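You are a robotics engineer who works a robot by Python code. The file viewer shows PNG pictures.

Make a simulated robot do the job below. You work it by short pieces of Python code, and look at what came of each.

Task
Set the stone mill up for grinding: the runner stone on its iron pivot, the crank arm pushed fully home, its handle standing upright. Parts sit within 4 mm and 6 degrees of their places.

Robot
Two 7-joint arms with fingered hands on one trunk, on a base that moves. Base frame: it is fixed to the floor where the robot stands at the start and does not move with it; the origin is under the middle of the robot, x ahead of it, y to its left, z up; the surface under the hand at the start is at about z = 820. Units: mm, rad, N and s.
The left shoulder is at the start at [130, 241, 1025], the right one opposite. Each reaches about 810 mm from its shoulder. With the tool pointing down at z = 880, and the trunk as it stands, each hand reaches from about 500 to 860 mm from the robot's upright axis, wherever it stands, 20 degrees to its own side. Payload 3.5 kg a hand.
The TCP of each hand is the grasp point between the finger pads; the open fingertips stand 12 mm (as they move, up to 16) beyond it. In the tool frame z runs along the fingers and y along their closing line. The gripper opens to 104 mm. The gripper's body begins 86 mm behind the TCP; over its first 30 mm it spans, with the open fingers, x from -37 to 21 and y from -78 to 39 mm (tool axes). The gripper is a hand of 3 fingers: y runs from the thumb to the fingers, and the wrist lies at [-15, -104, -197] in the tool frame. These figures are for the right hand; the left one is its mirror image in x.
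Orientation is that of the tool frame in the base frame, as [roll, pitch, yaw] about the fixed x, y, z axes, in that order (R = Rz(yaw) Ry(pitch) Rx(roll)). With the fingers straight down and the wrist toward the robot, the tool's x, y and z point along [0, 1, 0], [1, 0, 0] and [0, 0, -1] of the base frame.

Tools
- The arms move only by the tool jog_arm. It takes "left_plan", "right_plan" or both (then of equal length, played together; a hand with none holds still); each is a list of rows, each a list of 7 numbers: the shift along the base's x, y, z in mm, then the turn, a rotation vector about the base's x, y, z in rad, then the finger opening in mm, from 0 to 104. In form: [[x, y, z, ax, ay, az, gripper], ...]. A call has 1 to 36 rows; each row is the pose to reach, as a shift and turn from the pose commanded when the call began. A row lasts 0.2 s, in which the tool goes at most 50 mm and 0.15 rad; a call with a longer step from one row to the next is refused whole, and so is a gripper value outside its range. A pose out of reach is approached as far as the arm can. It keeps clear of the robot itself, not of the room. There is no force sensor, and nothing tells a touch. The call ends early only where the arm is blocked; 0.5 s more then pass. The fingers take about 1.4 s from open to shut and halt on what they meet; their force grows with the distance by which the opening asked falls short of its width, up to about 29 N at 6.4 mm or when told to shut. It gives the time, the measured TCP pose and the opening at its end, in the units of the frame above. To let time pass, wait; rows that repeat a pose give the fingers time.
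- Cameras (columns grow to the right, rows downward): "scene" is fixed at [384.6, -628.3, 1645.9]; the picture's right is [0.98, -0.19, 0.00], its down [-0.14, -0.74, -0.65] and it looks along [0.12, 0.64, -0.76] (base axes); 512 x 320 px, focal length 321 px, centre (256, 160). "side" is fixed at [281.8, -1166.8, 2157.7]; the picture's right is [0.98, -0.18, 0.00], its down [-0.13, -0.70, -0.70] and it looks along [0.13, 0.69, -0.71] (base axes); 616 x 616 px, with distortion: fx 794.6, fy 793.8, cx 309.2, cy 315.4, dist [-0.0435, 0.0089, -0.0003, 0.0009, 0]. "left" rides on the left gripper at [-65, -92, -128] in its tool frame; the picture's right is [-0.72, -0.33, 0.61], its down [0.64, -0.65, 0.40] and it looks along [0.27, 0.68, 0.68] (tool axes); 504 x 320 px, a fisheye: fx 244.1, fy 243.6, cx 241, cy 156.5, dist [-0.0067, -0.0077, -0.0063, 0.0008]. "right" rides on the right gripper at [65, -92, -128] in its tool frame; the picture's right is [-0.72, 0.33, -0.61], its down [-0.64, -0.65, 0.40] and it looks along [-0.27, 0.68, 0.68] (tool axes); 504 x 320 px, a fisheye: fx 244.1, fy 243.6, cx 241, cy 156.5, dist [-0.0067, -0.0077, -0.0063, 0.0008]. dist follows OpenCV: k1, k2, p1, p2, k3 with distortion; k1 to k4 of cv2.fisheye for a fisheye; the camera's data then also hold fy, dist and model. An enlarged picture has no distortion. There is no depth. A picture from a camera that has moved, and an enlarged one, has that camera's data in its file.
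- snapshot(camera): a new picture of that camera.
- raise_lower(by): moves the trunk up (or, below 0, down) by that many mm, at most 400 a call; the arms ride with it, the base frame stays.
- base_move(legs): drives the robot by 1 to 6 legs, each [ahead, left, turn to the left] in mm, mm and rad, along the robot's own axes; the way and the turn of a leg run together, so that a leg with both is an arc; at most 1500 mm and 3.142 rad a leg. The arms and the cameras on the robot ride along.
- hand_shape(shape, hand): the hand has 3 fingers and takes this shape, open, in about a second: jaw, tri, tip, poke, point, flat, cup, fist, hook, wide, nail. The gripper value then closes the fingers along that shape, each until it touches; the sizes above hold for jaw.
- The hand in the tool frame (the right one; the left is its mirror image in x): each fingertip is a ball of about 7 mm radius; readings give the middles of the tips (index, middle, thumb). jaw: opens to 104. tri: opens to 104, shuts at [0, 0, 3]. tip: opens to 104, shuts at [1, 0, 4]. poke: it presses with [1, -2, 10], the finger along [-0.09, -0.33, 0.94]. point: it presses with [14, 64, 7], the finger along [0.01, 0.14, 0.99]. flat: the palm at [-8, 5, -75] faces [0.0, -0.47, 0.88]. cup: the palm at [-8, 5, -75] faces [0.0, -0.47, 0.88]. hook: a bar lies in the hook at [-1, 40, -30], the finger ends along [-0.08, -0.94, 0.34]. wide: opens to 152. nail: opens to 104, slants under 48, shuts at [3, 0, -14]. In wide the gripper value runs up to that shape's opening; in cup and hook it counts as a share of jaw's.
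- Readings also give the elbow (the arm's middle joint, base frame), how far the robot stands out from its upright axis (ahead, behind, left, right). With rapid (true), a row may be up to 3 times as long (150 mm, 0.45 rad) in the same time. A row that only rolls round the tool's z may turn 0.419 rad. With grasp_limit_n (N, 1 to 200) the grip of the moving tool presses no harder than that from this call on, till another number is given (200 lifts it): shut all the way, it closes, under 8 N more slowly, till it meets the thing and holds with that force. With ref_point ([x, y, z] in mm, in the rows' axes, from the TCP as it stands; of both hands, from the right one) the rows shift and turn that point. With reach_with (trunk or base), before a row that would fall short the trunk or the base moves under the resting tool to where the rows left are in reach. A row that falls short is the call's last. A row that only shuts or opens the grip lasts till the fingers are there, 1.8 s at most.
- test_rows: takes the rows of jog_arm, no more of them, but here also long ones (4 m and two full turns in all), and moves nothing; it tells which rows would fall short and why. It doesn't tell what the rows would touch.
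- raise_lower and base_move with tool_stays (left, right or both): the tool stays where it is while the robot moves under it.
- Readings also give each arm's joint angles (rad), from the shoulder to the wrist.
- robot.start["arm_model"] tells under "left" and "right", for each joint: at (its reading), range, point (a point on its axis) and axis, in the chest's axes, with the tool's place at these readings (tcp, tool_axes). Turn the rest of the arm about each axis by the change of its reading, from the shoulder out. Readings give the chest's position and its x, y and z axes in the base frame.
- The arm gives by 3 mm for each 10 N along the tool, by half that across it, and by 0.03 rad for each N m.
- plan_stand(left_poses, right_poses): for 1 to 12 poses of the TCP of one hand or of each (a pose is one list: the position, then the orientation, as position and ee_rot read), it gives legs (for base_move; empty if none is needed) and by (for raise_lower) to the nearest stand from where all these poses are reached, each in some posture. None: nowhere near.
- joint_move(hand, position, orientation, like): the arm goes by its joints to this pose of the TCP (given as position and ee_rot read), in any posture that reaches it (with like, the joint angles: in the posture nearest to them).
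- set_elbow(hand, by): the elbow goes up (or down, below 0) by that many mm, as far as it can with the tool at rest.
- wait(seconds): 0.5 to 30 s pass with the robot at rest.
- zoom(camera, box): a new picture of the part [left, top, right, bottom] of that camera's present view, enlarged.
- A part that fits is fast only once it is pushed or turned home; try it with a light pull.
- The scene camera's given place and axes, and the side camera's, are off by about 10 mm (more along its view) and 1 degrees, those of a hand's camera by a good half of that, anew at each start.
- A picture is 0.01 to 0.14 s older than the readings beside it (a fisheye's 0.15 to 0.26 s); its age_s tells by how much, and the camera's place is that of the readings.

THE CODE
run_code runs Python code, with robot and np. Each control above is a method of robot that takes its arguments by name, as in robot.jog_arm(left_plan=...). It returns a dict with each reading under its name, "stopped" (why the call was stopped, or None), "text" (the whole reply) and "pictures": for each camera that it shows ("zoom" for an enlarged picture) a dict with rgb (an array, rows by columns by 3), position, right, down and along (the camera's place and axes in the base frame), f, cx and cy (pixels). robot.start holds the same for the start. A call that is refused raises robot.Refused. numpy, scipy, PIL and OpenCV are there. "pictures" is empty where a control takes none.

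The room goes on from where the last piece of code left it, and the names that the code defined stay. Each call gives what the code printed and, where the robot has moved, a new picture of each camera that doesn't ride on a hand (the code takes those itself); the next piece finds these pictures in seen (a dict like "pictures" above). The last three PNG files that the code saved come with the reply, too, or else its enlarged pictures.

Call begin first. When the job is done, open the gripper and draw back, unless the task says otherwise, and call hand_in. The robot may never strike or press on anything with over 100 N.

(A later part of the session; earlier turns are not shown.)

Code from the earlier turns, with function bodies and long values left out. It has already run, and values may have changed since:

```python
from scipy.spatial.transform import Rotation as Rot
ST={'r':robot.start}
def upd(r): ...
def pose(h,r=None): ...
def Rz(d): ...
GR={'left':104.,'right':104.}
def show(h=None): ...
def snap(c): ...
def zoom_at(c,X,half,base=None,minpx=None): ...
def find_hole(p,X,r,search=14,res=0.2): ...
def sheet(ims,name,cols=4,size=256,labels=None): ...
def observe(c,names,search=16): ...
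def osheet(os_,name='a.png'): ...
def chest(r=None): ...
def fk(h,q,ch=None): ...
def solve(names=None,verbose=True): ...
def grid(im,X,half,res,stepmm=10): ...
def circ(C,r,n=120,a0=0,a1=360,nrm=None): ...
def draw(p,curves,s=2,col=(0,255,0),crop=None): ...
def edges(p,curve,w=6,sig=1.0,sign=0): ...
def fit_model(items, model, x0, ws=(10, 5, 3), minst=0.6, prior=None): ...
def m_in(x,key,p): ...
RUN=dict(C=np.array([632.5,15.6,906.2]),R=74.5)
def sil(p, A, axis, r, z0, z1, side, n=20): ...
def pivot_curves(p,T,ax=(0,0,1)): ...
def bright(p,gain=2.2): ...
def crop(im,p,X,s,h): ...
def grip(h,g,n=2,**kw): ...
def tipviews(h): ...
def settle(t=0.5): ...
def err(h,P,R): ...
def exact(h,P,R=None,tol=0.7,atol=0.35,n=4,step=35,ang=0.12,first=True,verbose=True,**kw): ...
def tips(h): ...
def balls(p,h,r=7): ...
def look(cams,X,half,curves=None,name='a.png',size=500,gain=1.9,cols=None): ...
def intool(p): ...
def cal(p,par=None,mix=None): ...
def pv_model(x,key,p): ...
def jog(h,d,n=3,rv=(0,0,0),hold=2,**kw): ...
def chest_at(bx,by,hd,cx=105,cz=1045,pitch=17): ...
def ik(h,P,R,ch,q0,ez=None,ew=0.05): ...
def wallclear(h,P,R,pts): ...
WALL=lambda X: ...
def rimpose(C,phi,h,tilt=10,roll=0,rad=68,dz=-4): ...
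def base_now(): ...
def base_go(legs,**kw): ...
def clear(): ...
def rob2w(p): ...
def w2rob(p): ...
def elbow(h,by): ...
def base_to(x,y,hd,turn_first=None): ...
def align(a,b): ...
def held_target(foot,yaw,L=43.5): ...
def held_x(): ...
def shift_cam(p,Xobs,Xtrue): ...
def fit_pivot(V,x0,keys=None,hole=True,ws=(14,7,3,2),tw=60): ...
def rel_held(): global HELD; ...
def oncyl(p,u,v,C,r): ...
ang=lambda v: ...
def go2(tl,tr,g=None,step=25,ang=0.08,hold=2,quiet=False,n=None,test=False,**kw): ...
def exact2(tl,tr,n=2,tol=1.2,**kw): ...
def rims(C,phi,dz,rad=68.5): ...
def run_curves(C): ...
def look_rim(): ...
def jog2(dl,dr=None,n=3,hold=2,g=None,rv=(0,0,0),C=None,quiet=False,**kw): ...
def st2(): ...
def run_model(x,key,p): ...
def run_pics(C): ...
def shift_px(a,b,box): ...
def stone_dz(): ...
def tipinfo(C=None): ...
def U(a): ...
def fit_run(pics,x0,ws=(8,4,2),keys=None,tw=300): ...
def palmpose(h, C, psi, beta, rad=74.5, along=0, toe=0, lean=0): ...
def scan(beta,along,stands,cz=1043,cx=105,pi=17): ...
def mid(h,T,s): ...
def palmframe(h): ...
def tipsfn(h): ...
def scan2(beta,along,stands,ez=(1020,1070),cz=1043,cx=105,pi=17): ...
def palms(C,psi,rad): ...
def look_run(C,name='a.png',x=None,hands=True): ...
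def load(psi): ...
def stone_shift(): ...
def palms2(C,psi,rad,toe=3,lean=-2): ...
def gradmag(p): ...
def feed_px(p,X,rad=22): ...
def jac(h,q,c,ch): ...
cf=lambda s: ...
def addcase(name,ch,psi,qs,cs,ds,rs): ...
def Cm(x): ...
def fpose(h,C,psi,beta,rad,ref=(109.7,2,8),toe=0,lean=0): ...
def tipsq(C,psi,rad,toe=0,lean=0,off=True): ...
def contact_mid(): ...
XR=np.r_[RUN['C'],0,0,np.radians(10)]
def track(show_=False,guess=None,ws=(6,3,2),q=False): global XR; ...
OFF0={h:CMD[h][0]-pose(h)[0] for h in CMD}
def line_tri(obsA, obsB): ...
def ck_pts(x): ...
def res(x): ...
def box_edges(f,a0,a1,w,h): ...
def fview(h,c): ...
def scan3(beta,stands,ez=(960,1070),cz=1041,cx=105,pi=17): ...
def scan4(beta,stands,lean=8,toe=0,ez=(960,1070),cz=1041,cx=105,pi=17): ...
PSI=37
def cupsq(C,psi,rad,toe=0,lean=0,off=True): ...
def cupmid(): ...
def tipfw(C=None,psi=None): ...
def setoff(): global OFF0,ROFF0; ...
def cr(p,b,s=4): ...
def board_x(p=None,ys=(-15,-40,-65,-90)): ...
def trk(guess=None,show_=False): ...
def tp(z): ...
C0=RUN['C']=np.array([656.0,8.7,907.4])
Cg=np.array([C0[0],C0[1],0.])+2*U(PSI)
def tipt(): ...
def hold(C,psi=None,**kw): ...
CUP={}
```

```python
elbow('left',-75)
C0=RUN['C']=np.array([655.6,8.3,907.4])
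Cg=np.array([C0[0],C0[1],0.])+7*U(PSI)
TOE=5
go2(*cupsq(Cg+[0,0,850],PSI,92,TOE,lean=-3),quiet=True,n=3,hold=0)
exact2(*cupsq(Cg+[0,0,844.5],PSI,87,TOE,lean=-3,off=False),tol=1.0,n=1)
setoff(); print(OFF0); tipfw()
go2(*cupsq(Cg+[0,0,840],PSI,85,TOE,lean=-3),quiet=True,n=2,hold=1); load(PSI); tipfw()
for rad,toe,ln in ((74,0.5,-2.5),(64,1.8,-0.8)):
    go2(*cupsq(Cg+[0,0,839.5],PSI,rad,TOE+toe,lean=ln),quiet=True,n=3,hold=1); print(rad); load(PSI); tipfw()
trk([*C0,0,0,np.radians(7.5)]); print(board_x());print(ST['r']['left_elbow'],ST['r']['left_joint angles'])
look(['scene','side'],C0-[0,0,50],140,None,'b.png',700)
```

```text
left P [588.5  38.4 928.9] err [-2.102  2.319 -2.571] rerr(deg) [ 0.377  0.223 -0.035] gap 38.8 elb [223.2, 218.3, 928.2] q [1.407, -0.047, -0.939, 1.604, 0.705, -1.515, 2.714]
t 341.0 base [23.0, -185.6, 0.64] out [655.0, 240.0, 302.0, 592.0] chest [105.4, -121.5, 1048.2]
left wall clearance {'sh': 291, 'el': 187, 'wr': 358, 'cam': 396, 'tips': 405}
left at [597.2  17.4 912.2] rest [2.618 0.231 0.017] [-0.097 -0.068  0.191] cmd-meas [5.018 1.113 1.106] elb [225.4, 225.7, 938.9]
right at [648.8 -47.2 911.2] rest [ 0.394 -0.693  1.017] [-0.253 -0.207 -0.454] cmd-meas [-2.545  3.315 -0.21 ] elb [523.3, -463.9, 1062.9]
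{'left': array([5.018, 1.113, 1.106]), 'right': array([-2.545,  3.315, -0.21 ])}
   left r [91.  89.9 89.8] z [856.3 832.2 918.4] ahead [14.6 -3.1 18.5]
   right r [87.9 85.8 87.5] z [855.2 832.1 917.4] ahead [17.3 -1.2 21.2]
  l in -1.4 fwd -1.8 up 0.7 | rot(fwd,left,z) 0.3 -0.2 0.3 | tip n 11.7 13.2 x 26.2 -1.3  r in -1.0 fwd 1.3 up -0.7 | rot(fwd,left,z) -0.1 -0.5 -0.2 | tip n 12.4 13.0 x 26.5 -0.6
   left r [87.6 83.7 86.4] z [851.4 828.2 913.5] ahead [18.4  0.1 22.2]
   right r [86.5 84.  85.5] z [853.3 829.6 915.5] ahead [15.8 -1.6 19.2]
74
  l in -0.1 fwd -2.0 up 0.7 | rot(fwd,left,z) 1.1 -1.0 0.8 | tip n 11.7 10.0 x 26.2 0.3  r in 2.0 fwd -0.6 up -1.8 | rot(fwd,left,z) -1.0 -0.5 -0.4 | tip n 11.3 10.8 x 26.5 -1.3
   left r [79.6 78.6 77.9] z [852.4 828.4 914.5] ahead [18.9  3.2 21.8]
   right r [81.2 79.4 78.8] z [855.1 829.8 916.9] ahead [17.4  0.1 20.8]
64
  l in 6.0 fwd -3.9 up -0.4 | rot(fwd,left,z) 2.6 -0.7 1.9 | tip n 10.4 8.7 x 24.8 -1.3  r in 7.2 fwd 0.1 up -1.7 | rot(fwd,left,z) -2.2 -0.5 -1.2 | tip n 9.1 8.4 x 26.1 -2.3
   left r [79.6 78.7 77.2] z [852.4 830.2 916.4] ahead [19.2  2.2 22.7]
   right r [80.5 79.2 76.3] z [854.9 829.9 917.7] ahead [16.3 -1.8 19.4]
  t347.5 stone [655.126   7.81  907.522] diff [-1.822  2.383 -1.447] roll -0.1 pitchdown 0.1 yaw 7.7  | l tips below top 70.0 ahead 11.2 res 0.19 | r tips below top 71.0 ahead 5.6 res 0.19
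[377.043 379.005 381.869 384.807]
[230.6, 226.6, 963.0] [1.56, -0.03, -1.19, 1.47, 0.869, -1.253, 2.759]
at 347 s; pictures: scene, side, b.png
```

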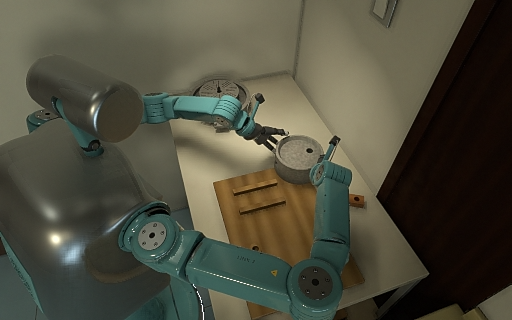

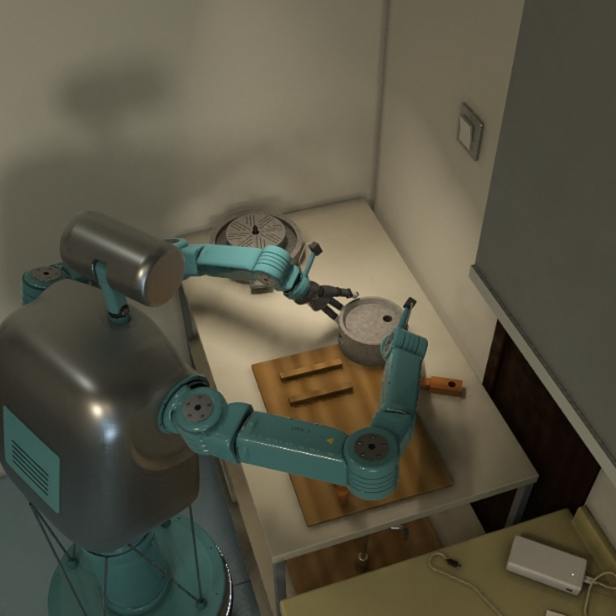

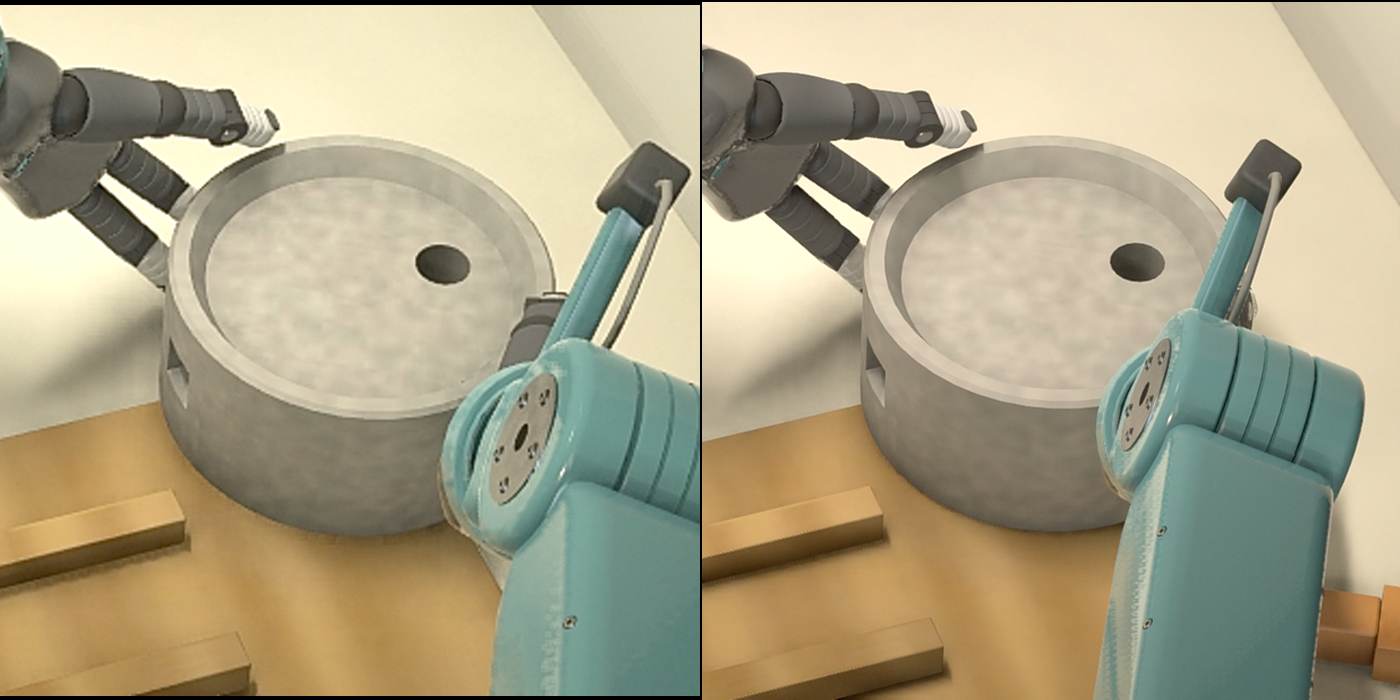

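```python
SQ=dict(rad=54.5,toe=TOE+2.8,lean=0.7)
hold(Cg+[0,0,838.5],n=3,hold=1); load(PSI); tipfw()
BETA=59; hold(Cg+[0,0,851],n=4,hold=0); load(PSI); tipfw()
BETA=58; hold(Cg+[0,0,860],n=4,hold=1); load(PSI); tipfw(); tipt()
track(guess=[C0[0],C0[1],C0[2]+8,0,0,np.radians(6.5)])
for i in range(3):
    settle(0.7); load(PSI); trk()
    if np.hypot(*np.degrees(XR[3:5]))>7: break
trk(show_=True)
```

```text
l in 12.2 fwd -4.9 up 0.1 | rot(fwd,left,z) 4.2 -0.7 2.9 | tip n 10.0 8.7 x 25.8 -1.3  r in 12.2 fwd -1.1 up 0.4 | rot(fwd,left,z) -3.5 -0.7 -2.6 | tip n 9.1 7.7 x 26.1 -1.4
   left r [79.8 78.3 76.6] z [853.2 829.9 916.2] ahead [20.2  2.6 22.9]
   right r [78.9 77.8 74.9] z [853.  827.9 915.8] ahead [16.7 -0.2 19.4]
  l in 13.2 fwd -8.5 up 8.8 | rot(fwd,left,z) 3.6 0.5 3.2 | tip n 10.2 9.0 x 24.8 -4.2  r in 13.7 fwd -4.5 up 8.3 | rot(fwd,left,z) -2.8 0.9 -2.3 | tip n 10.5 9.1 x 23.6 -2.6
   left r [80.5 78.2 78.7] z [855.3 829.6 918.5] ahead [21.1  2.7 25.1]
   right r [78.  76.8 76.9] z [853.2 830.1 918.4] ahead [16.9  0.1 21.9]
  l in 12.1 fwd -9.9 up 14.8 | rot(fwd,left,z) 3.2 1.4 3.2 | tip n 12.0 8.8 x 26.6 -3.8  r in 16.2 fwd -2.9 up 10.5 | rot(fwd,left,z) -2.7 1.9 -2.6 | tip n 12.8 9.9 x 26.4 -1.5
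   left r [77.8 76.7 77.9] z [858.1 832.1 920.4] ahead [22.8  3.1 25.3]
   right r [78.4 78.6 79.1] z [862.  836.6 924.2] ahead [15.3 -2.  18.9]
      l [49.9 18.6 61. ]      r [49.7 19.2 61.3]
  t351.7 stone [650.391   6.069 912.196] diff [-1.145  0.037 -0.701] roll -2.0 pitchdown -3.1 yaw 6.0  | l tips below top 69.4 ahead 15.2 res 0.03 | r tips below top 72.1 ahead 4.7 res 0.17
  l in 12.4 fwd -10.4 up 14.7 | rot(fwd,left,z) 3.3 1.4 3.3 | tip n 13.5 9.7 x 26.9 -1.9  r in 16.7 fwd -3.2 up 11.0 | rot(fwd,left,z) -2.8 1.8 -2.9 | tip n 12.6 9.9 x 27.0 -1.5
  t352.4 stone [651.681   5.511 912.623] diff [-1.348 -0.034 -0.526] roll -1.6 pitchdown -3.5 yaw 5.7  | l tips below top 70.5 ahead 14.6 res 0.02 | r tips below top 72.3 ahead 3.6 res 0.18
  l in 12.3 fwd -10.3 up 14.7 | rot(fwd,left,z) 3.3 1.4 3.3 | tip n 12.5 9.7 x 26.0 -1.9  r in 16.5 fwd -2.9 up 10.8 | rot(fwd,left,z) -2.9 1.9 -2.6 | tip n 11.7 9.9 x 26.9 -1.5
  t353.1 stone [650.835   5.064 913.05 ] diff [-0.874 -0.257 -0.426] roll -1.7 pitchdown -3.9 yaw 6.0  | l tips below top 70.8 ahead 14.8 res 0.18 | r tips below top 72.6 ahead 4.0 res 0.17
  l in 12.3 fwd -10.3 up 14.9 | rot(fwd,left,z) 3.3 1.4 3.3 | tip n 12.5 9.7 x 26.0 -1.9  r in 16.7 fwd -2.9 up 11.0 | rot(fwd,left,z) -2.9 2.0 -2.8 | tip n 13.2 11.4 x 26.2 -2.5
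  t353.8 stone [650.848   5.592 912.853] diff [-1.069 -0.001 -0.34 ] roll -1.9 pitchdown -3.6 yaw 5.7  | l tips below top 70.4 ahead 14.7 res 0.03 | r tips below top 72.8 ahead 4.0 res 0.19
  t353.8 stone [650.815   5.602 912.837] diff [-1.053 -0.031 -0.349] roll -1.9 pitchdown -3.6 yaw 5.7  | l tips below top 70.4 ahead 14.7 res 0.01 | r tips below top 72.9 ahead 4.0 res 0.18
at 354 s; pictures: scene, side, a.png
```

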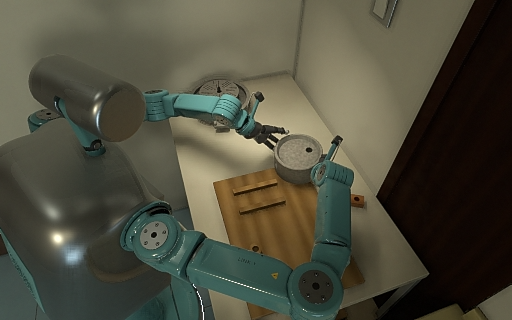

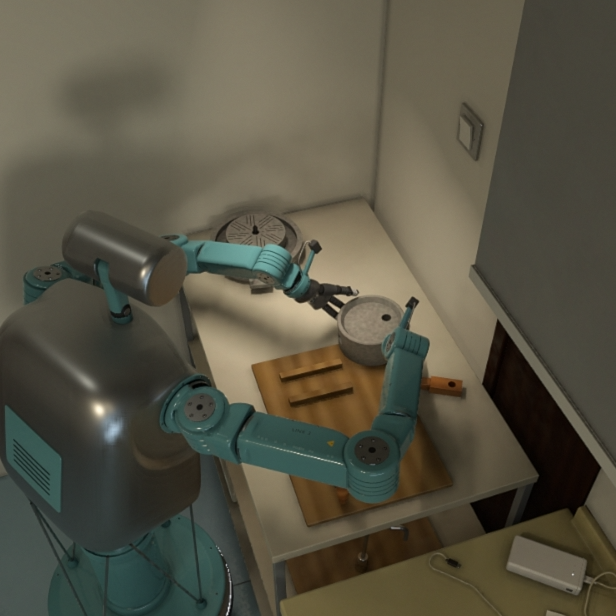

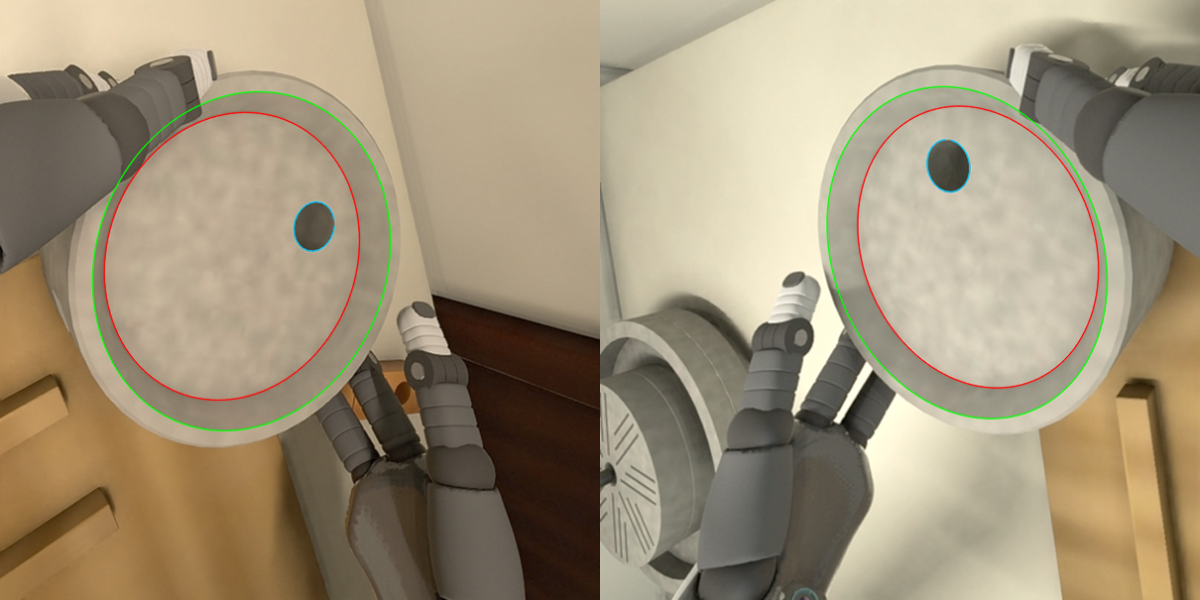

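```python
BETA=61; hold(Cg+[0,0,865],n=4,hold=1); load(PSI); tipfw(); tipt()
g=list(XR); g[2]+=4; track(guess=g)
for i in range(3):
    settle(0.7); load(PSI); trk()
    if np.hypot(*np.degrees(XR[3:5]))>8: break
look(['scene','side'],C0-[0,0,50],140,None,'b.png',700)
```

```text
l in 13.2 fwd -10.1 up 13.9 | rot(fwd,left,z) 3.9 0.8 3.1 | tip n 10.8 9.0 x 25.7 1.9  r in 16.0 fwd -2.8 up 10.8 | rot(fwd,left,z) -3.2 1.7 -2.7 | tip n 12.2 11.4 x 24.8 -2.5
   left r [80.7 78.9 79.8] z [863.9 842.7 926.8] ahead [23.7  8.3 29.3]
   right r [78.9 77.8 79.4] z [866.3 842.7 928.8] ahead [14.3 -4.1 22.4]
      l [49.9 18.6 61. ]      r [49.7 19.2 61.3]
  t355.3 stone [649.723   9.842 914.02 ] diff [-2.65   0.727 -1.141] roll -4.5 pitchdown -2.7 yaw 4.6  | l tips below top 59.7 ahead 15.9 res 0.02 | r tips below top 71.9 ahead 2.6 res 0.17
  l in 13.8 fwd -10.9 up 13.6 | rot(fwd,left,z) 4.0 0.7 2.9 | tip n 10.9 9.7 x 25.1 -0.1  r in 15.7 fwd -2.8 up 10.8 | rot(fwd,left,z) -3.2 1.7 -2.7 | tip n 12.9 11.1 x 26.3 -2.0
  t356.0 stone [649.594   9.866 914.557] diff [-1.951  0.975 -0.862] roll -4.8 pitchdown -2.8 yaw 4.4  | l tips below top 59.8 ahead 16.8 res 0.01 | r tips below top 73.1 ahead 2.8 res 0.05
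  l in 13.6 fwd -10.9 up 13.6 | rot(fwd,left,z) 3.9 0.6 3.1 | tip n 10.9 9.9 x 25.1 -0.5  r in 15.9 fwd -2.7 up 11.1 | rot(fwd,left,z) -3.3 1.8 -2.3 | tip n 12.0 11.1 x 26.1 -2.0
  t356.7 stone [649.863  10.374 914.036] diff [-1.668  0.981 -0.67 ] roll -5.2 pitchdown -2.0 yaw 5.1  | l tips below top 58.6 ahead 16.9 res 0.17 | r tips below top 73.4 ahead 3.4 res 0.03
  l in 13.6 fwd -10.9 up 13.4 | rot(fwd,left,z) 3.9 0.5 3.0 | tip n 12.2 9.9 x 25.7 -0.5  r in 15.8 fwd -2.6 up 11.1 | rot(fwd,left,z) -3.3 1.9 -2.6 | tip n 12.0 9.5 x 26.1 -1.8
  t357.4 stone [649.96   10.285 914.089] diff [-1.92   0.877 -0.341] roll -5.2 pitchdown -1.8 yaw 5.0  | l tips below top 58.5 ahead 17.1 res 0.02 | r tips below top 73.3 ahead 3.4 res 0.01
at 357 s; pictures: scene, side, b.png
```

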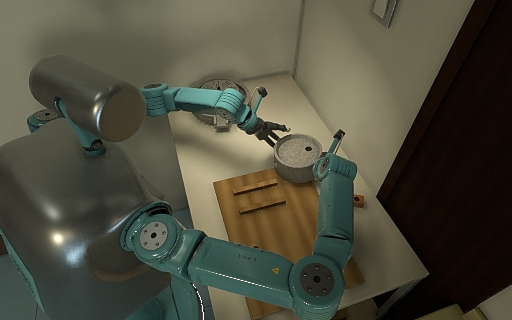

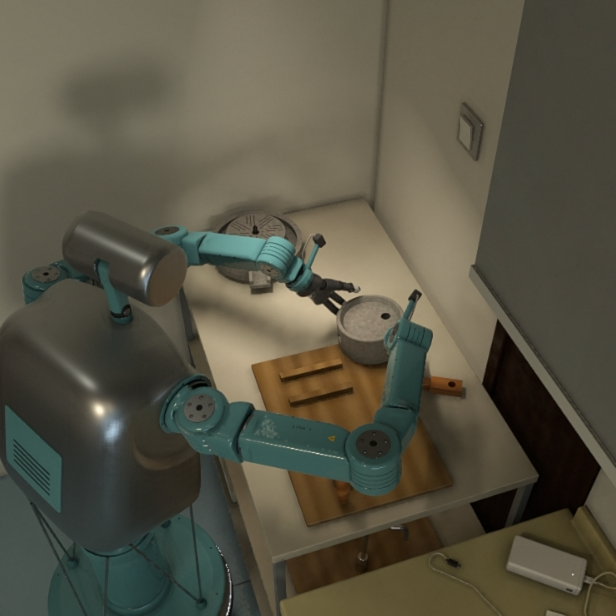

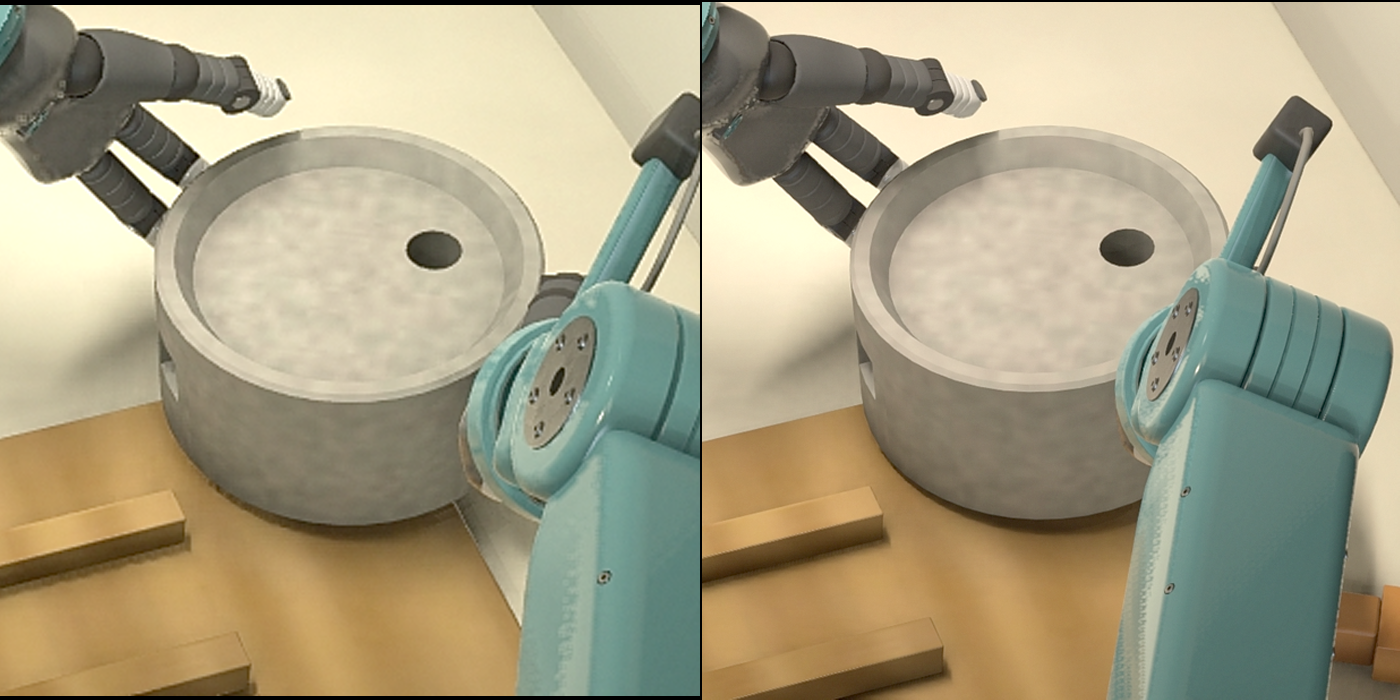

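```python
BETA=60
def hold2(Cl,Cr,**kw):
    a=cupsq(Cl,PSI,SQ['rad'],SQ['toe'],lean=SQ['lean']); b=cupsq(Cr,PSI,SQ['rad'],SQ['toe'],lean=SQ['lean'])
    return go2(a[0],b[1],quiet=True,**kw)
hold2(Cg+[0,0,860],Cg+[0,0,850],n=4,hold=0); load(PSI)
hold2(Cg+[0,0,851],Cg+[0,0,842],n=3,hold=1); load(PSI); tipfw()
trk([655,7,907.5,0,0,np.radians(5)])
go2(cupsq(Cg+[0,0,851],PSI,72,TOE+0.7,lean=-2)[0],cupsq(Cg+[0,0,842],PSI,72,TOE+0.7,lean=-2)[1],quiet=True,n=4,hold=0)
go2(*cupsq(Cg+[0,0,850],PSI,92,TOE,lean=-3),quiet=True,n=3,hold=1); load(PSI)
trk(show_=True); print(board_x())
```

```text
l in 13.5 fwd -10.5 up 9.2 | rot(fwd,left,z) 3.8 0.4 2.9 | tip n 14.1 11.0 x 27.0 -1.3  r in 15.6 fwd -1.3 up 9.8 | rot(fwd,left,z) -3.2 1.6 -2.7 | tip n 11.0 11.0 x 26.0 -0.7
  l in 13.1 fwd -8.9 up 5.2 | rot(fwd,left,z) 4.6 -0.1 3.2 | tip n 12.9 10.8 x 25.3 1.3  r in 16.2 fwd -2.1 up 5.2 | rot(fwd,left,z) -4.0 1.0 -3.0 | tip n 12.9 14.0 x 25.1 0.5
   left r [79.2 78.  79. ] z [861.2 838.8 923.3] ahead [22.1  7.6 26.7]
   right r [79.5 76.9 79.4] z [849.8 829.5 913. ] ahead [14.6 -2.2 20.3]
  t360.1 stone [655.071   7.365 907.384] diff [-0.571 -0.667  0.198] roll -0.7 pitchdown 0.5 yaw 5.4  | l tips below top 62.5 ahead 15.9 res 0.11 | r tips below top 75.3 ahead 4.6 res 0.18
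  l in -1.0 fwd -1.6 up 1.3 | rot(fwd,left,z) 0.1 -0.3 0.6 | tip n 11.6 19.6 x 26.2 -2.9  r in 0.6 fwd -0.8 up 1.9 | rot(fwd,left,z) -0.2 -0.1 0.1 | tip n 12.4 16.6 x 26.6 0.0
  t362.7 stone [655.009   6.571 907.409] diff [-1.555  0.792  0.734] roll -0.3 pitchdown 0.1 yaw 6.3  | l tips below top 63.6 ahead 10.3 res 0.02 | r tips below top 64.7 ahead 7.6 res 0.01
[376.121 378.678 381.654 384.571]
at 363 s; pictures: scene, side, a.png
```

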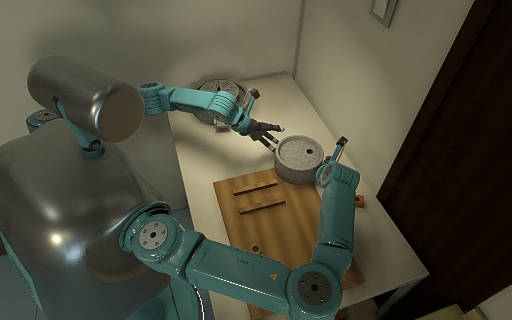

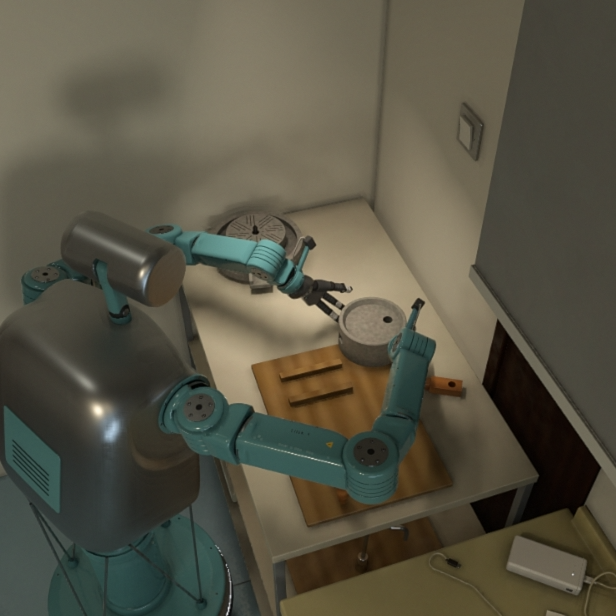

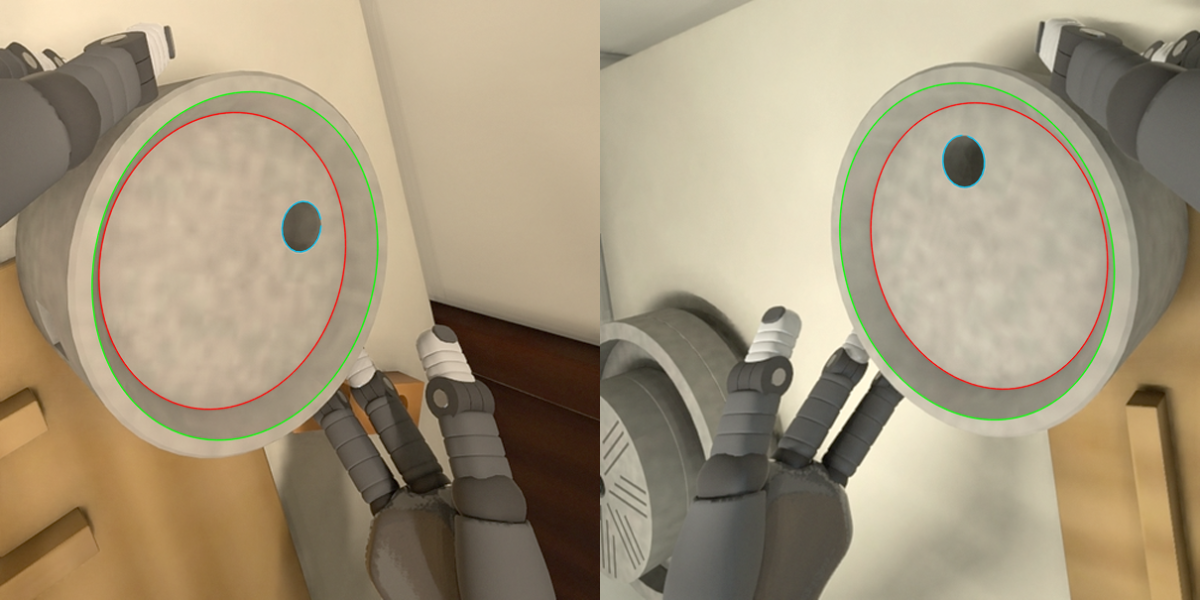

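```python
elbow('left',-60)
C0=RUN['C']=np.array([655.2,6.9,907.4]); Cc=np.array([C0[0],C0[1],0.])
go2(*cupsq(Cc+[0,0,872],PSI,90,0,lean=-8),quiet=True,n=3,hold=0,g=104)
jog2([0,0,0],n=1,hold=2,quiet=True)
exact2(*cupsq(Cc+[0,0,872],PSI,67,0,lean=-8,off=False),tol=1.0,n=1)
setoff(); tipfw(); load(PSI)
for L in (5,10,15,20):
    jog2([0,0,0],n=1,hold=7,g=0,quiet=True,grasp_limit_n=L); print(L); load(PSI); tipfw()
trk([*C0,0,0,np.radians(6)],True)
```

```text
left P [598.2  21.6 916.8] err [-3.627 -1.137 -2.023] rerr(deg) [ 0.425 -0.191  0.248] gap 41.6 elb [223.5, 207.2, 925.5] q [1.401, -0.068, -0.969, 1.536, 0.728, -1.428, 2.632]
t 363.8 base [23.0, -185.6, 0.64] out [657.0, 240.0, 301.0, 587.0] chest [106.1, -123.5, 1050.0]
left wall clearance {'sh': 293, 'el': 195, 'wr': 367, 'cam': 412, 'tips': 425}
left at [616.3  -8.3 935.9] rest [-0.96  -0.451 -0.448] [-0.292  0.167 -0.295] cmd-meas [2.299 0.094 2.009] elb [253.5, 196.2, 990.7]
right at [628.4 -25.6 935.4] rest [ 0.768 -1.502  0.052] [-0.245  0.131 -0.539] cmd-meas [-1.379  0.768 -0.513] elb [527.4, -454.7, 1081.9]
   left r [82.6 83.  63.3] z [881.9 858.8 946.3] ahead [12.6 -4.6 14.9]
   right r [81.4 83.3 60.6] z [881.2 856.9 945.9] ahead [13.5 -4.8 15. ]
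  l in 0.0 fwd 0.0 up 0.0 | rot(fwd,left,z) 0.0 0.0 0.0 | tip n -1.4 -2.8 x 26.6 0.1  r in 0.0 fwd 0.0 up 0.0 | rot(fwd,left,z) 0.0 0.0 0.0 | tip n -2.5 -5.3 x 27.2 -0.8
5
  l in 0.3 fwd 0.3 up 0.5 | rot(fwd,left,z) 0.4 0.1 -0.2 | tip n 0.5 0.6 x 26.8 -1.0  r in 3.5 fwd 0.4 up 1.1 | rot(fwd,left,z) -0.3 -0.1 -0.4 | tip n 2.4 1.4 x 25.5 -0.4
   left r [81.2 80.5 66.6] z [881.9 858.3 940. ] ahead [12.8 -5.6 10.2]
   right r [80.2 80.9 68. ] z [880.9 857.8 939.2] ahead [10.4 -6.1  9.9]
10
  l in 3.5 fwd -1.6 up 2.2 | rot(fwd,left,z) 0.9 0.1 0.5 | tip n 7.3 6.1 x 26.3 -2.6  r in 4.6 fwd 0.2 up 1.8 | rot(fwd,left,z) -0.8 -0.0 -0.6 | tip n 3.8 5.0 x 25.9 -1.3
   left r [78.7 79.4 71.8] z [881.6 858.1 937.5] ahead [12.8 -6.9 10.1]
   right r [80.6 79.3 70.2] z [880.6 857.4 937.8] ahead [10.9 -7.1  8.9]
15
  l in 5.9 fwd -3.1 up 3.0 | rot(fwd,left,z) 1.5 0.2 1.0 | tip n 9.5 9.6 x 24.8 -0.7  r in 7.0 fwd -1.7 up 2.8 | rot(fwd,left,z) -1.2 -0.0 -0.9 | tip n 7.5 7.2 x 25.7 -2.3
   left r [79.7 79.1 74.7] z [881.8 858.1 937.1] ahead [11.6 -4.1 11.1]
   right r [80.1 80.1 73. ] z [880.1 856.9 937.2] ahead [12.2 -6.7 10.6]
20
  l in 8.0 fwd -3.3 up 3.3 | rot(fwd,left,z) 1.9 0.2 1.4 | tip n 12.7 12.1 x 25.0 -1.9  r in 8.3 fwd -1.2 up 3.6 | rot(fwd,left,z) -1.4 -0.1 -1.3 | tip n 11.1 10.3 x 25.3 -1.3
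   left r [79.3 79.6 77. ] z [882.1 860.2 937.2] ahead [11.5 -6.9 10.9]
   right r [78.1 78.8 74.5] z [880.2 857.8 936.6] ahead [10.5 -7.2  9.7]
  t381.1 stone [653.838   5.523 907.48 ] diff [ 0.208 -0.124  0.161] roll -0.2 pitchdown 0.0 yaw 6.1  | l tips below top 40.4 ahead 4.4 res 0.19 | r tips below top 42.4 ahead -0.7 res 0.16
at 384 s; pictures: scene, side, a.png
```

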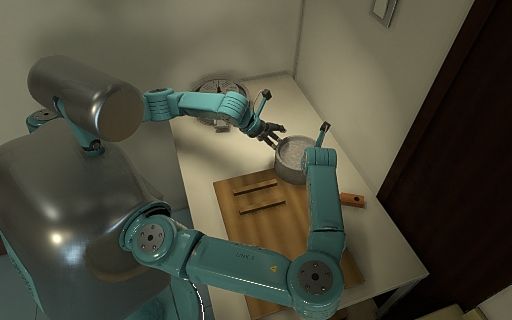

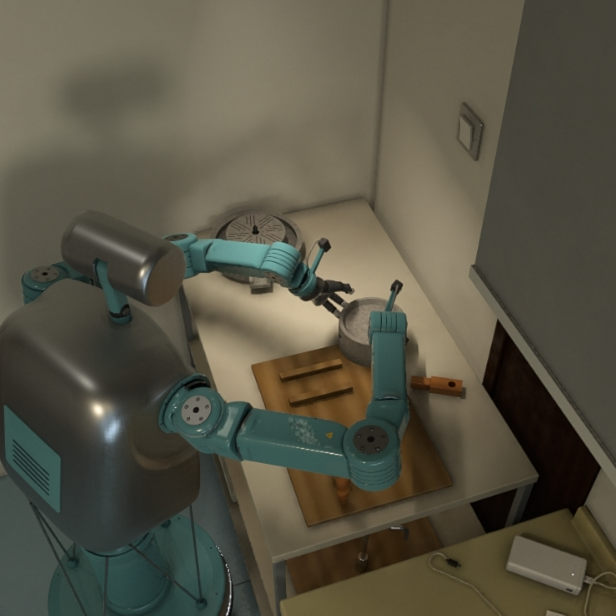

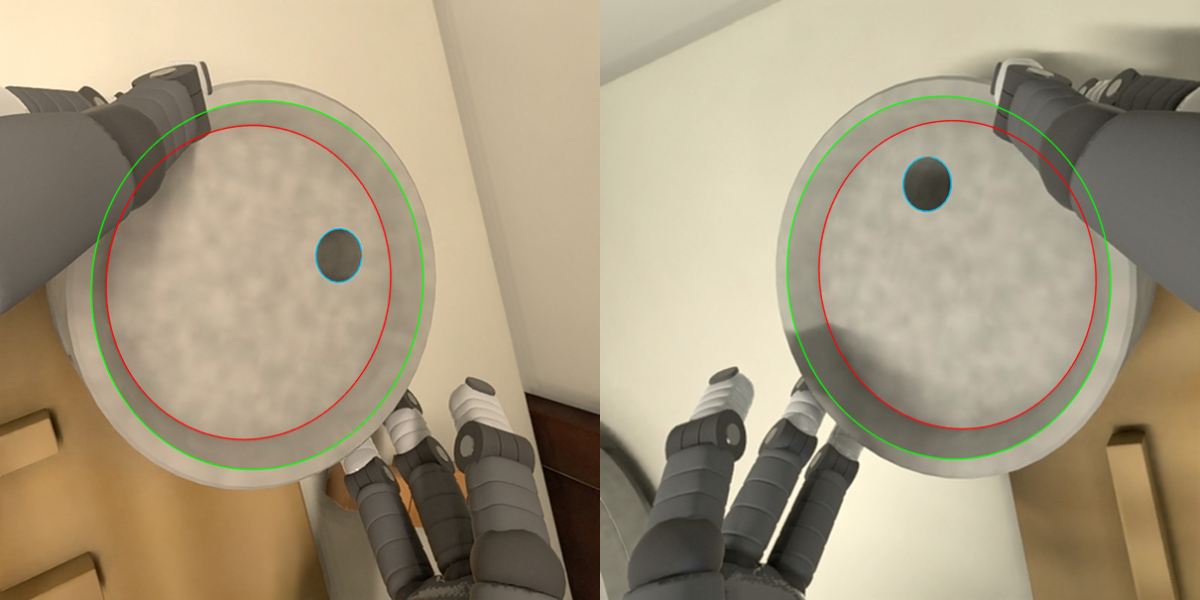

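```python
print(tipsfn('left'),tipsfn('right'))
jog2([0,0,0],n=1,hold=2,g=104,quiet=True,grasp_limit_n=200)
go2(*cupsq(Cc+[0,0,880],PSI,95,0,lean=-3),quiet=True,n=3,hold=0)
go2(*cupsq(Cc+[0,0,990],PSI,140,0,lean=0),quiet=True,hold=1)
for h in ('left','right'): upd(robot.hand_shape(shape='wide',hand=h)); GR[h]=152
WIDE={}
for g in (152,140,130,120,110):
    jog2([0,0,0],n=1,hold=1,g=g,quiet=True); WIDE[g]=np.array(ST['r']['right_fingertips']); print(g,ST['r']['right_finger_gap'],ST['r']['right_fingertips'],ST['r']['left_fingertips'])
jog2([0,0,0],n=1,hold=1,g=135,quiet=True)
show()
ims=[bright(cal(zoom_at(c,pose(h)[0],130,cal(snap(c)))),1.7) for c,h in (('left','right'),('right','left'),('scene','left'),('side','left'))]
sheet([i['rgb'] if isinstance(i,dict) else i for i in ims],'a.png',2,600)
```

```text
[[101.537  12.658  25.   ]
 [111.319  12.081  -1.9  ]
 [ 53.449  12.833  52.1  ]] [[102.301  11.116  25.3  ]
 [112.747  10.298  -1.3  ]
 [ 53.149  13.333  53.1  ]]
152 151.7 [[6.8, 82.8, -14.4], [-11.1, 82.8, -13.2], [-1.1, -84.0, -14.8]] [[-6.7, 82.2, -14.0], [10.4, 83.4, -12.7], [0.2, -82.5, -15.1]]
140 141.1 [[5.4, 76.2, -8.2], [-10.9, 77.5, -7.3], [0.0, -77.8, -8.8]] [[-5.0, 73.7, -7.9], [10.8, 76.1, -8.0], [0.9, -74.1, -6.8]]
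130 129.5 [[5.5, 70.5, -4.3], [-11.8, 72.6, -3.9], [-0.4, -73.6, -4.5]] [[-6.7, 71.7, -5.7], [10.9, 72.0, -3.6], [-0.6, -72.1, -4.4]]
120 119.8 [[5.3, 66.6, -2.1], [-11.0, 66.9, -1.1], [-0.1, -67.4, -2.6]] [[-6.6, 66.7, -2.1], [11.6, 65.7, -0.3], [-0.2, -66.4, -1.8]]
110 110.2 [[6.0, 60.8, 0.7], [-10.7, 61.6, 2.9], [-0.3, -62.7, -0.1]] [[-5.9, 60.6, 1.8], [10.8, 61.9, 1.1], [-1.7, -62.4, -0.6]]
left P [ 564.8   57.6 1059.8] err [-3.267  0.472 -2.769] rerr(deg) [0.574 0.079 0.087] gap 134.3 elb [220.9, 265.8, 1037.3] q [1.784, 0.077, -0.956, 1.606, 1.084, -1.525, 2.847]
right P [ 680.2  -94.5 1059.7] err [ 2.838 -2.381 -0.347] rerr(deg) [0.009 0.194 0.489] gap 135.4 elb [513.7, -470.5, 1088.4] q [2.304, 1.293, -1.625, 1.607, 2.087, -1.269, 1.838]
t 399.7 base [23.0, -185.6, 0.64] out [626.0, 240.0, 309.0, 581.0] chest [106.8, -124.8, 1050.3]
at 400 s; pictures: scene, side, a.png
```

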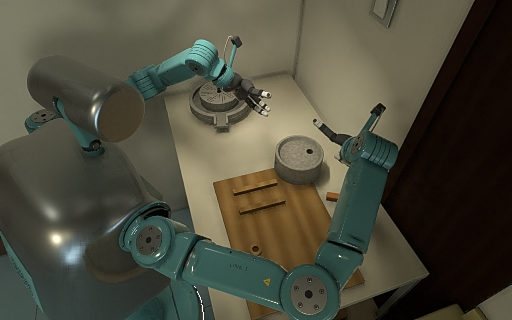

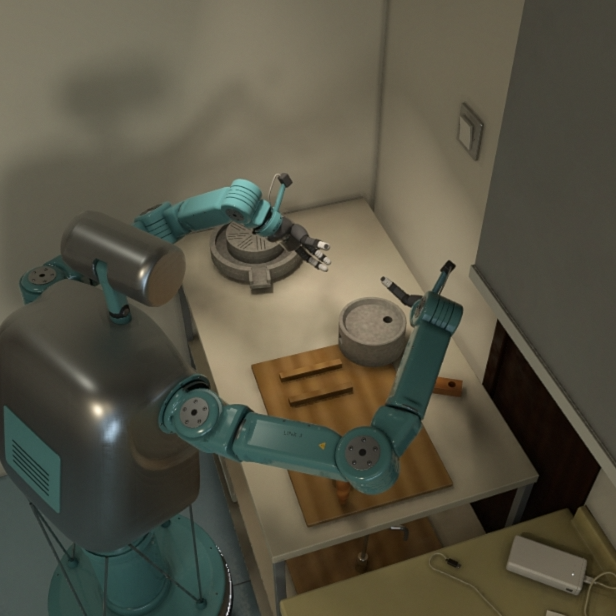

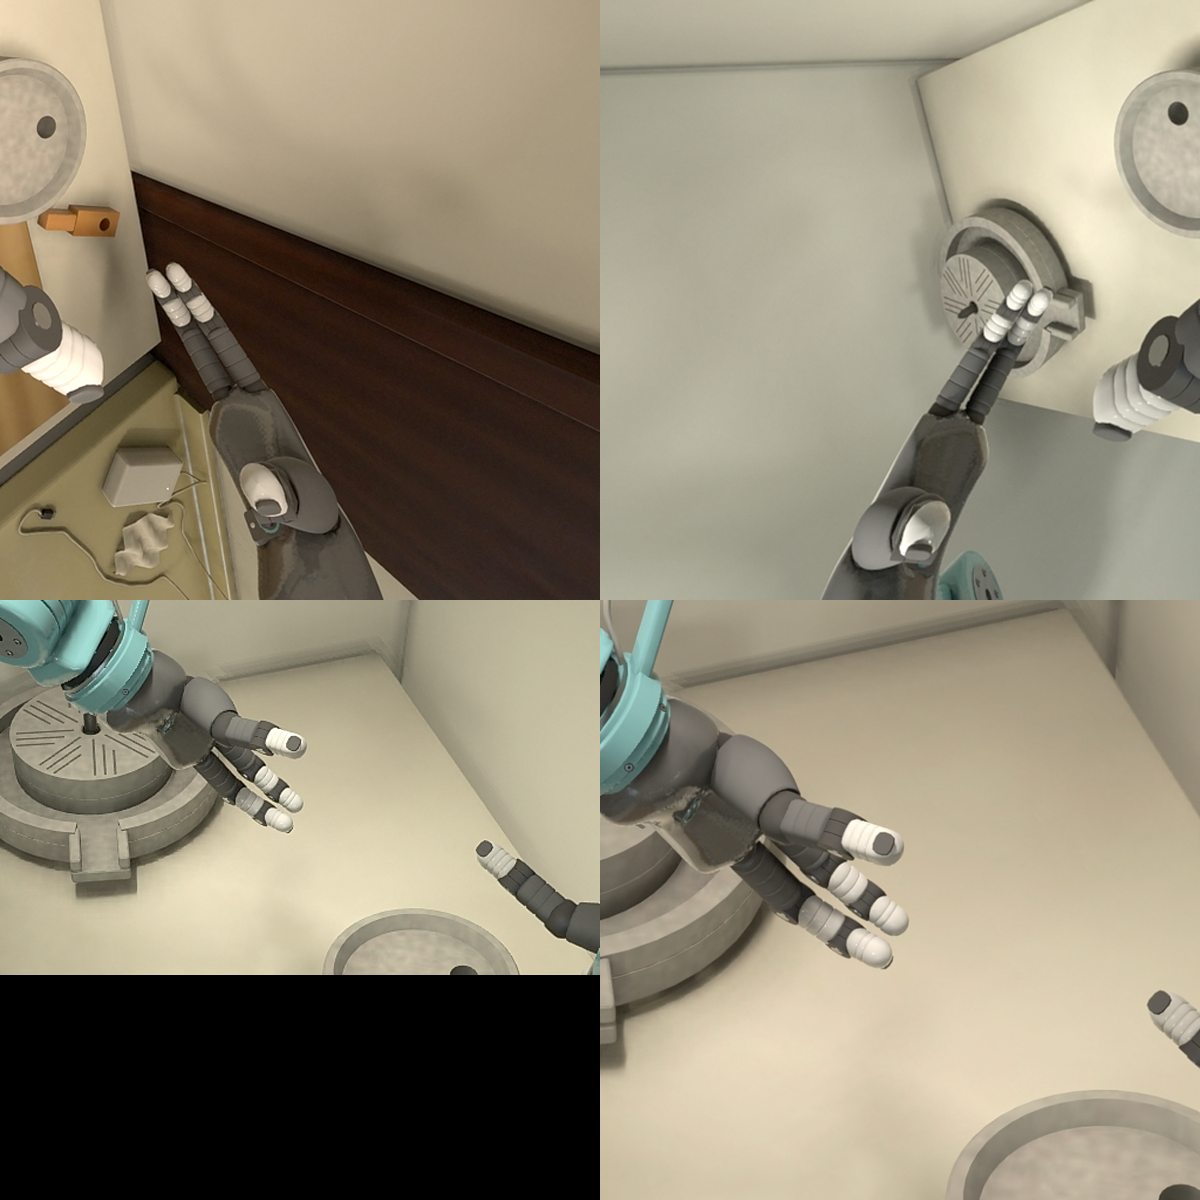

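```python
HANDLE=np.array([499,-380,945.])
def vpose(h,C,psi,rho,dist,toe=0,gam=0,zt=-2):
    s=1 if h=='left' else -1
    inw=-s*U(psi+90); y=U(psi); z=inw*np.sin(np.radians(rho))+np.array([0,0,-1.])*np.cos(np.radians(rho))
    R=np.c_[np.cross(y,z),y,z]
    R=Rot.from_rotvec(U(psi+90)*np.radians(gam)).as_matrix()@Rz(-s*toe)@R
    return np.array(C)-inw*dist-R@np.array([1.3*s,0,zt]),R
def segd(A,B,X):
    t=np.clip((X-A)@(B-A)/((B-A)@(B-A)),0,1); return np.linalg.norm(A+t*(B-A)-X)
def scan5(rho,stands,ez=(1000,1070),cz=1045,cx=105,pi=17,ew=0.02):
    for (bx,by,hd,C,psi) in stands:
        ch=chest_at(bx,by,hd,cx,cz,pi); s='r%s hd%d z%d psi%d'%(rho,hd,C[2],psi)
        for h,e_,r_ in zip(('left','right'),ez,rho):
            P,R=vpose(h,C,psi,r_,40)
            q_,e,pts,m=ik(h,P,R,ch,np.array([1.6,0.4,-1.2,1.7,0.9,-1.2,2.0]),e_+(C[2]-890)*0.35,ew); w=wallclear(h,P,R,pts)
            s+=' | %s e%.0f m%.2f el%s rch %d'%(h[0],e,m,np.round(pts[3]),np.linalg.norm(pts[5]-pts[1]))+(' wall %d %d %d'%(w['el'],w['wr'],w['cam']) if h=='left' else ' hnd %d'%min(segd(pts[3],pts[5],HANDLE),segd(pts[1],pts[3],HANDLE)))+' q%s'%np.round(q_[[1,3,4,5,6]],1)
        print(s)
for rho in ((60,60),(75,75)):
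    for hd,psi in ((25,25),(30,37),(37,37)):
        scan5(rho,[(23,-186,hd,np.array([655,7,890.]),psi),(23,-186,hd,np.array([655,7,985.]),psi)])
    for hd,psi in ((60,65),(65,75),(70,75)):
        scan5(rho,[(23,-186,hd,np.array([446,375,985.]),psi),(23,-186,hd,np.array([446,375,950.]),psi)])
```

```text
r(60, 60) hd25 z890 psi25 | l e0 m0.90 el[ 234.  309. 1000.] rch 445 wall 99 292 419 q[ 0.5  1.6  0.8 -0.4  1.9] | r e0 m0.12 el[ 518. -461. 1067.] rch 435 hnd 111 q[ 0.9  1.7  2.7 -0.1  0.1]
r(60, 60) hd25 z985 psi25 | l e0 m0.90 el[ 236.  310. 1033.] rch 442 wall 98 292 419 q[ 0.5  1.6  1.1 -0.6  1.7] | r e0 m0.57 el[ 508. -471. 1103.] rch 432 hnd 158 q[ 0.9  1.7  2.3 -0.3  0.7]
r(60, 60) hd30 z890 psi37 | l e0 m0.65 el[ 226.  293. 1000.] rch 437 wall 113 331 446 q[ 0.3  1.6  0.5 -0.7  2.4] | r e0 m0.00 el[ 534. -440. 1049.] rch 467 hnd 111 q[ 1.   1.5  2.9 -0.5 -0.1]
r(60, 60) hd30 z985 psi37 | l e0 m0.74 el[ 229.  294. 1033.] rch 433 wall 113 331 446 q[ 0.3  1.7  0.8 -0.8  2.1] | r e0 m0.04 el[ 525. -443. 1103.] rch 463 hnd 152 q[ 1.   1.5  2.8 -0.6  0.1]
r(60, 60) hd37 z890 psi37 | l e0 m0.54 el[ 210.  271. 1000.] rch 469 wall 133 331 446 q[ 0.1  1.5  0.6 -0.6  2.3] | r e0 m0.01 el[ 536. -441. 1052.] rch 445 hnd 110 q[ 1.2  1.6  2.9 -0.5 -0.1]
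r(60, 60) hd37 z985 psi37 | l e0 m0.53 el[ 212.  272. 1033.] rch 466 wall 132 331 446 q[ 0.1  1.5  0.8 -0.7  2. ] | r e0 m0.31 el[ 530. -449. 1077.] rch 442 hnd 131 q[ 1.2  1.6  2.6 -0.6  0.3]
r(60, 60) hd60 z985 psi65 | l e0 m0.84 el[ -69.  340. 1033.] rch 467 wall 30 40 126 q[ 0.4  1.5  1.1 -0.6  1.7] | r e0 m0.31 el[ 573.  -90. 1082.] rch 493 hnd 267 q[ 0.8  1.3  2.5 -0.5  0.3]
r(60, 60) hd60 z950 psi65 | l e0 m0.85 el[ -72.  340. 1021.] rch 466 wall 30 40 126 q[ 0.4  1.5  1.  -0.5  1.8] | r e0 m0.21 el[ 573.  -88. 1071.] rch 492 hnd 266 q[ 0.8  1.3  2.6 -0.5  0.2]
r(60, 60) hd65 z985 psi75 | l e0 m0.68 el[ -67.  321. 1033.] rch 465 wall 49 74 151 q[ 0.3  1.5  0.8 -0.8  2.1] | r e0 m0.00 el[ 567.  -54. 1088.] rch 517 hnd 291 q[ 0.8  1.2  2.9 -0.8 -0. ]
r(60, 60) hd65 z950 psi75 | l e0 m0.69 el[ -69.  321. 1021.] rch 464 wall 48 74 151 q[ 0.3  1.5  0.7 -0.7  2.1] | r e0 m0.00 el[ 569.  -54. 1069.] rch 516 hnd 289 q[ 0.8  1.2  2.9 -0.7 -0.1]
r(60, 60) hd70 z985 psi75 | l e0 m0.52 el[ -65.  300. 1033.] rch 488 wall 70 74 151 q[ 0.1  1.3  0.8 -0.7  2. ] | r e0 m0.05 el[ 575.  -56. 1086.] rch 500 hnd 304 q[ 1.   1.3  2.8 -0.7  0. ]
r(60, 60) hd70 z950 psi75 | l e0 m0.53 el[ -68.  301. 1021.] rch 487 wall 69 74 151 q[ 0.1  1.4  0.8 -0.6  2. ] | r e0 m0.00 el[ 576.  -54. 1073.] rch 499 hnd 302 q[ 1.   1.3  2.9 -0.7 -0.1]
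r(75, 75) hd25 z890 psi25 | l e0 m0.00 el[227. 312. 989.] rch 451 wall 95 277 391 q[ 0.5  1.6 -0.1 -0.2  3. ] | r e0 m0.00 el[ 508. -476.  984.] rch 448 hnd 64 q[ 0.9  1.6  2.9 -0.2 -0.1]
r(75, 75) hd25 z985 psi25 | l e0 m0.76 el[ 224.  320. 1033.] rch 437 wall 86 277 391 q[ 0.5  1.6  0.7 -0.2  2.2] | r e0 m0.00 el[ 510. -482. 1057.] rch 434 hnd 119 q[ 1.   1.7  2.9 -0.2  0.1]
r(75, 75) hd30 z890 psi37 | l e0 m0.00 el[217. 299. 985.] rch 438 wall 106 316 421 q[ 0.4  1.6 -0.1 -0.5  3. ] | r e0 m0.00 el[ 526. -444.  979.] rch 482 hnd 65 q[ 1.   1.4  2.9 -0.6 -0.2]
r(75, 75) hd30 z985 psi37 | l e0 m0.29 el[ 216.  307. 1033.] rch 424 wall 98 317 421 q[ 0.4  1.7  0.3 -0.6  2.7] | r e0 m0.00 el[ 529. -453. 1038.] rch 469 hnd 108 q[ 1.   1.5  2.9 -0.6  0. ]
r(75, 75) hd37 z890 psi37 | l e0 m0.00 el[202. 277. 986.] rch 470 wall 126 316 421 q[ 0.2  1.5 -0.1 -0.4  3. ] | r e0 m0.00 el[ 528. -446.  981.] rch 462 hnd 63 q[ 1.2  1.5  2.9 -0.6 -0.2]
r(75, 75) hd37 z985 psi37 | l e0 m0.36 el[ 200.  286. 1033.] rch 457 wall 117 317 421 q[ 0.2  1.5  0.4 -0.5  2.6] | r e0 m0.00 el[ 530. -454. 1039.] rch 449 hnd 105 q[ 1.3  1.6  2.9 -0.6  0. ]
r(75, 75) hd60 z985 psi65 | l e0 m0.71 el[ -86.  342. 1033.] rch 461 wall 26 34 111 q[ 0.5  1.5  0.7 -0.3  2.3] | r e0 m0.00 el[ 578.  -95. 1040.] rch 497 hnd 258 q[ 0.8  1.3  2.9 -0.5  0.1]
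r(75, 75) hd60 z950 psi65 | l e0 m0.44 el[ -84.  342. 1021.] rch 463 wall 27 34 111 q[ 0.5  1.5  0.4 -0.2  2.6] | r e0 m0.00 el[ 577.  -94. 1017.] rch 499 hnd 255 q[ 0.8  1.3  2.9 -0.5  0. ]
r(75, 75) hd65 z985 psi75 | l e0 m0.33 el[ -85.  325. 1033.] rch 455 wall 42 69 140 q[ 0.3  1.5  0.4 -0.5  2.7] | r e0 m0.00 el[ 572.  -57. 1030.] rch 523 hnd 283 q[ 0.8  1.1  2.9 -0.8  0. ]
r(75, 75) hd65 z950 psi75 | l e0 m0.17 el[ -83.  325. 1021.] rch 458 wall 43 69 140 q[ 0.3  1.5  0.2 -0.5  2.8] | r e0 m0.00 el[ 570.  -55. 1010.] rch 525 hnd 282 q[ 0.8  1.1  2.9 -0.8 -0.1]
r(75, 75) hd70 z985 psi75 | l e0 m0.39 el[ -83.  306. 1033.] rch 479 wall 62 69 140 q[ 0.2  1.4  0.4 -0.4  2.6] | r e0 m0.00 el[ 580.  -58. 1031.] rch 507 hnd 295 q[ 1.   1.2  2.9 -0.8  0. ]
r(75, 75) hd70 z950 psi75 | l e0 m0.21 el[ -82.  305. 1021.] rch 481 wall 63 69 140 q[ 0.2  1.4  0.2 -0.4  2.8] | r e0 m0.00 el[ 578.  -57. 1011.] rch 510 hnd 293 q[ 1.   1.2  2.9 -0.8 -0.1]
at 400 s; pictures: none, as the robot has not moved
```

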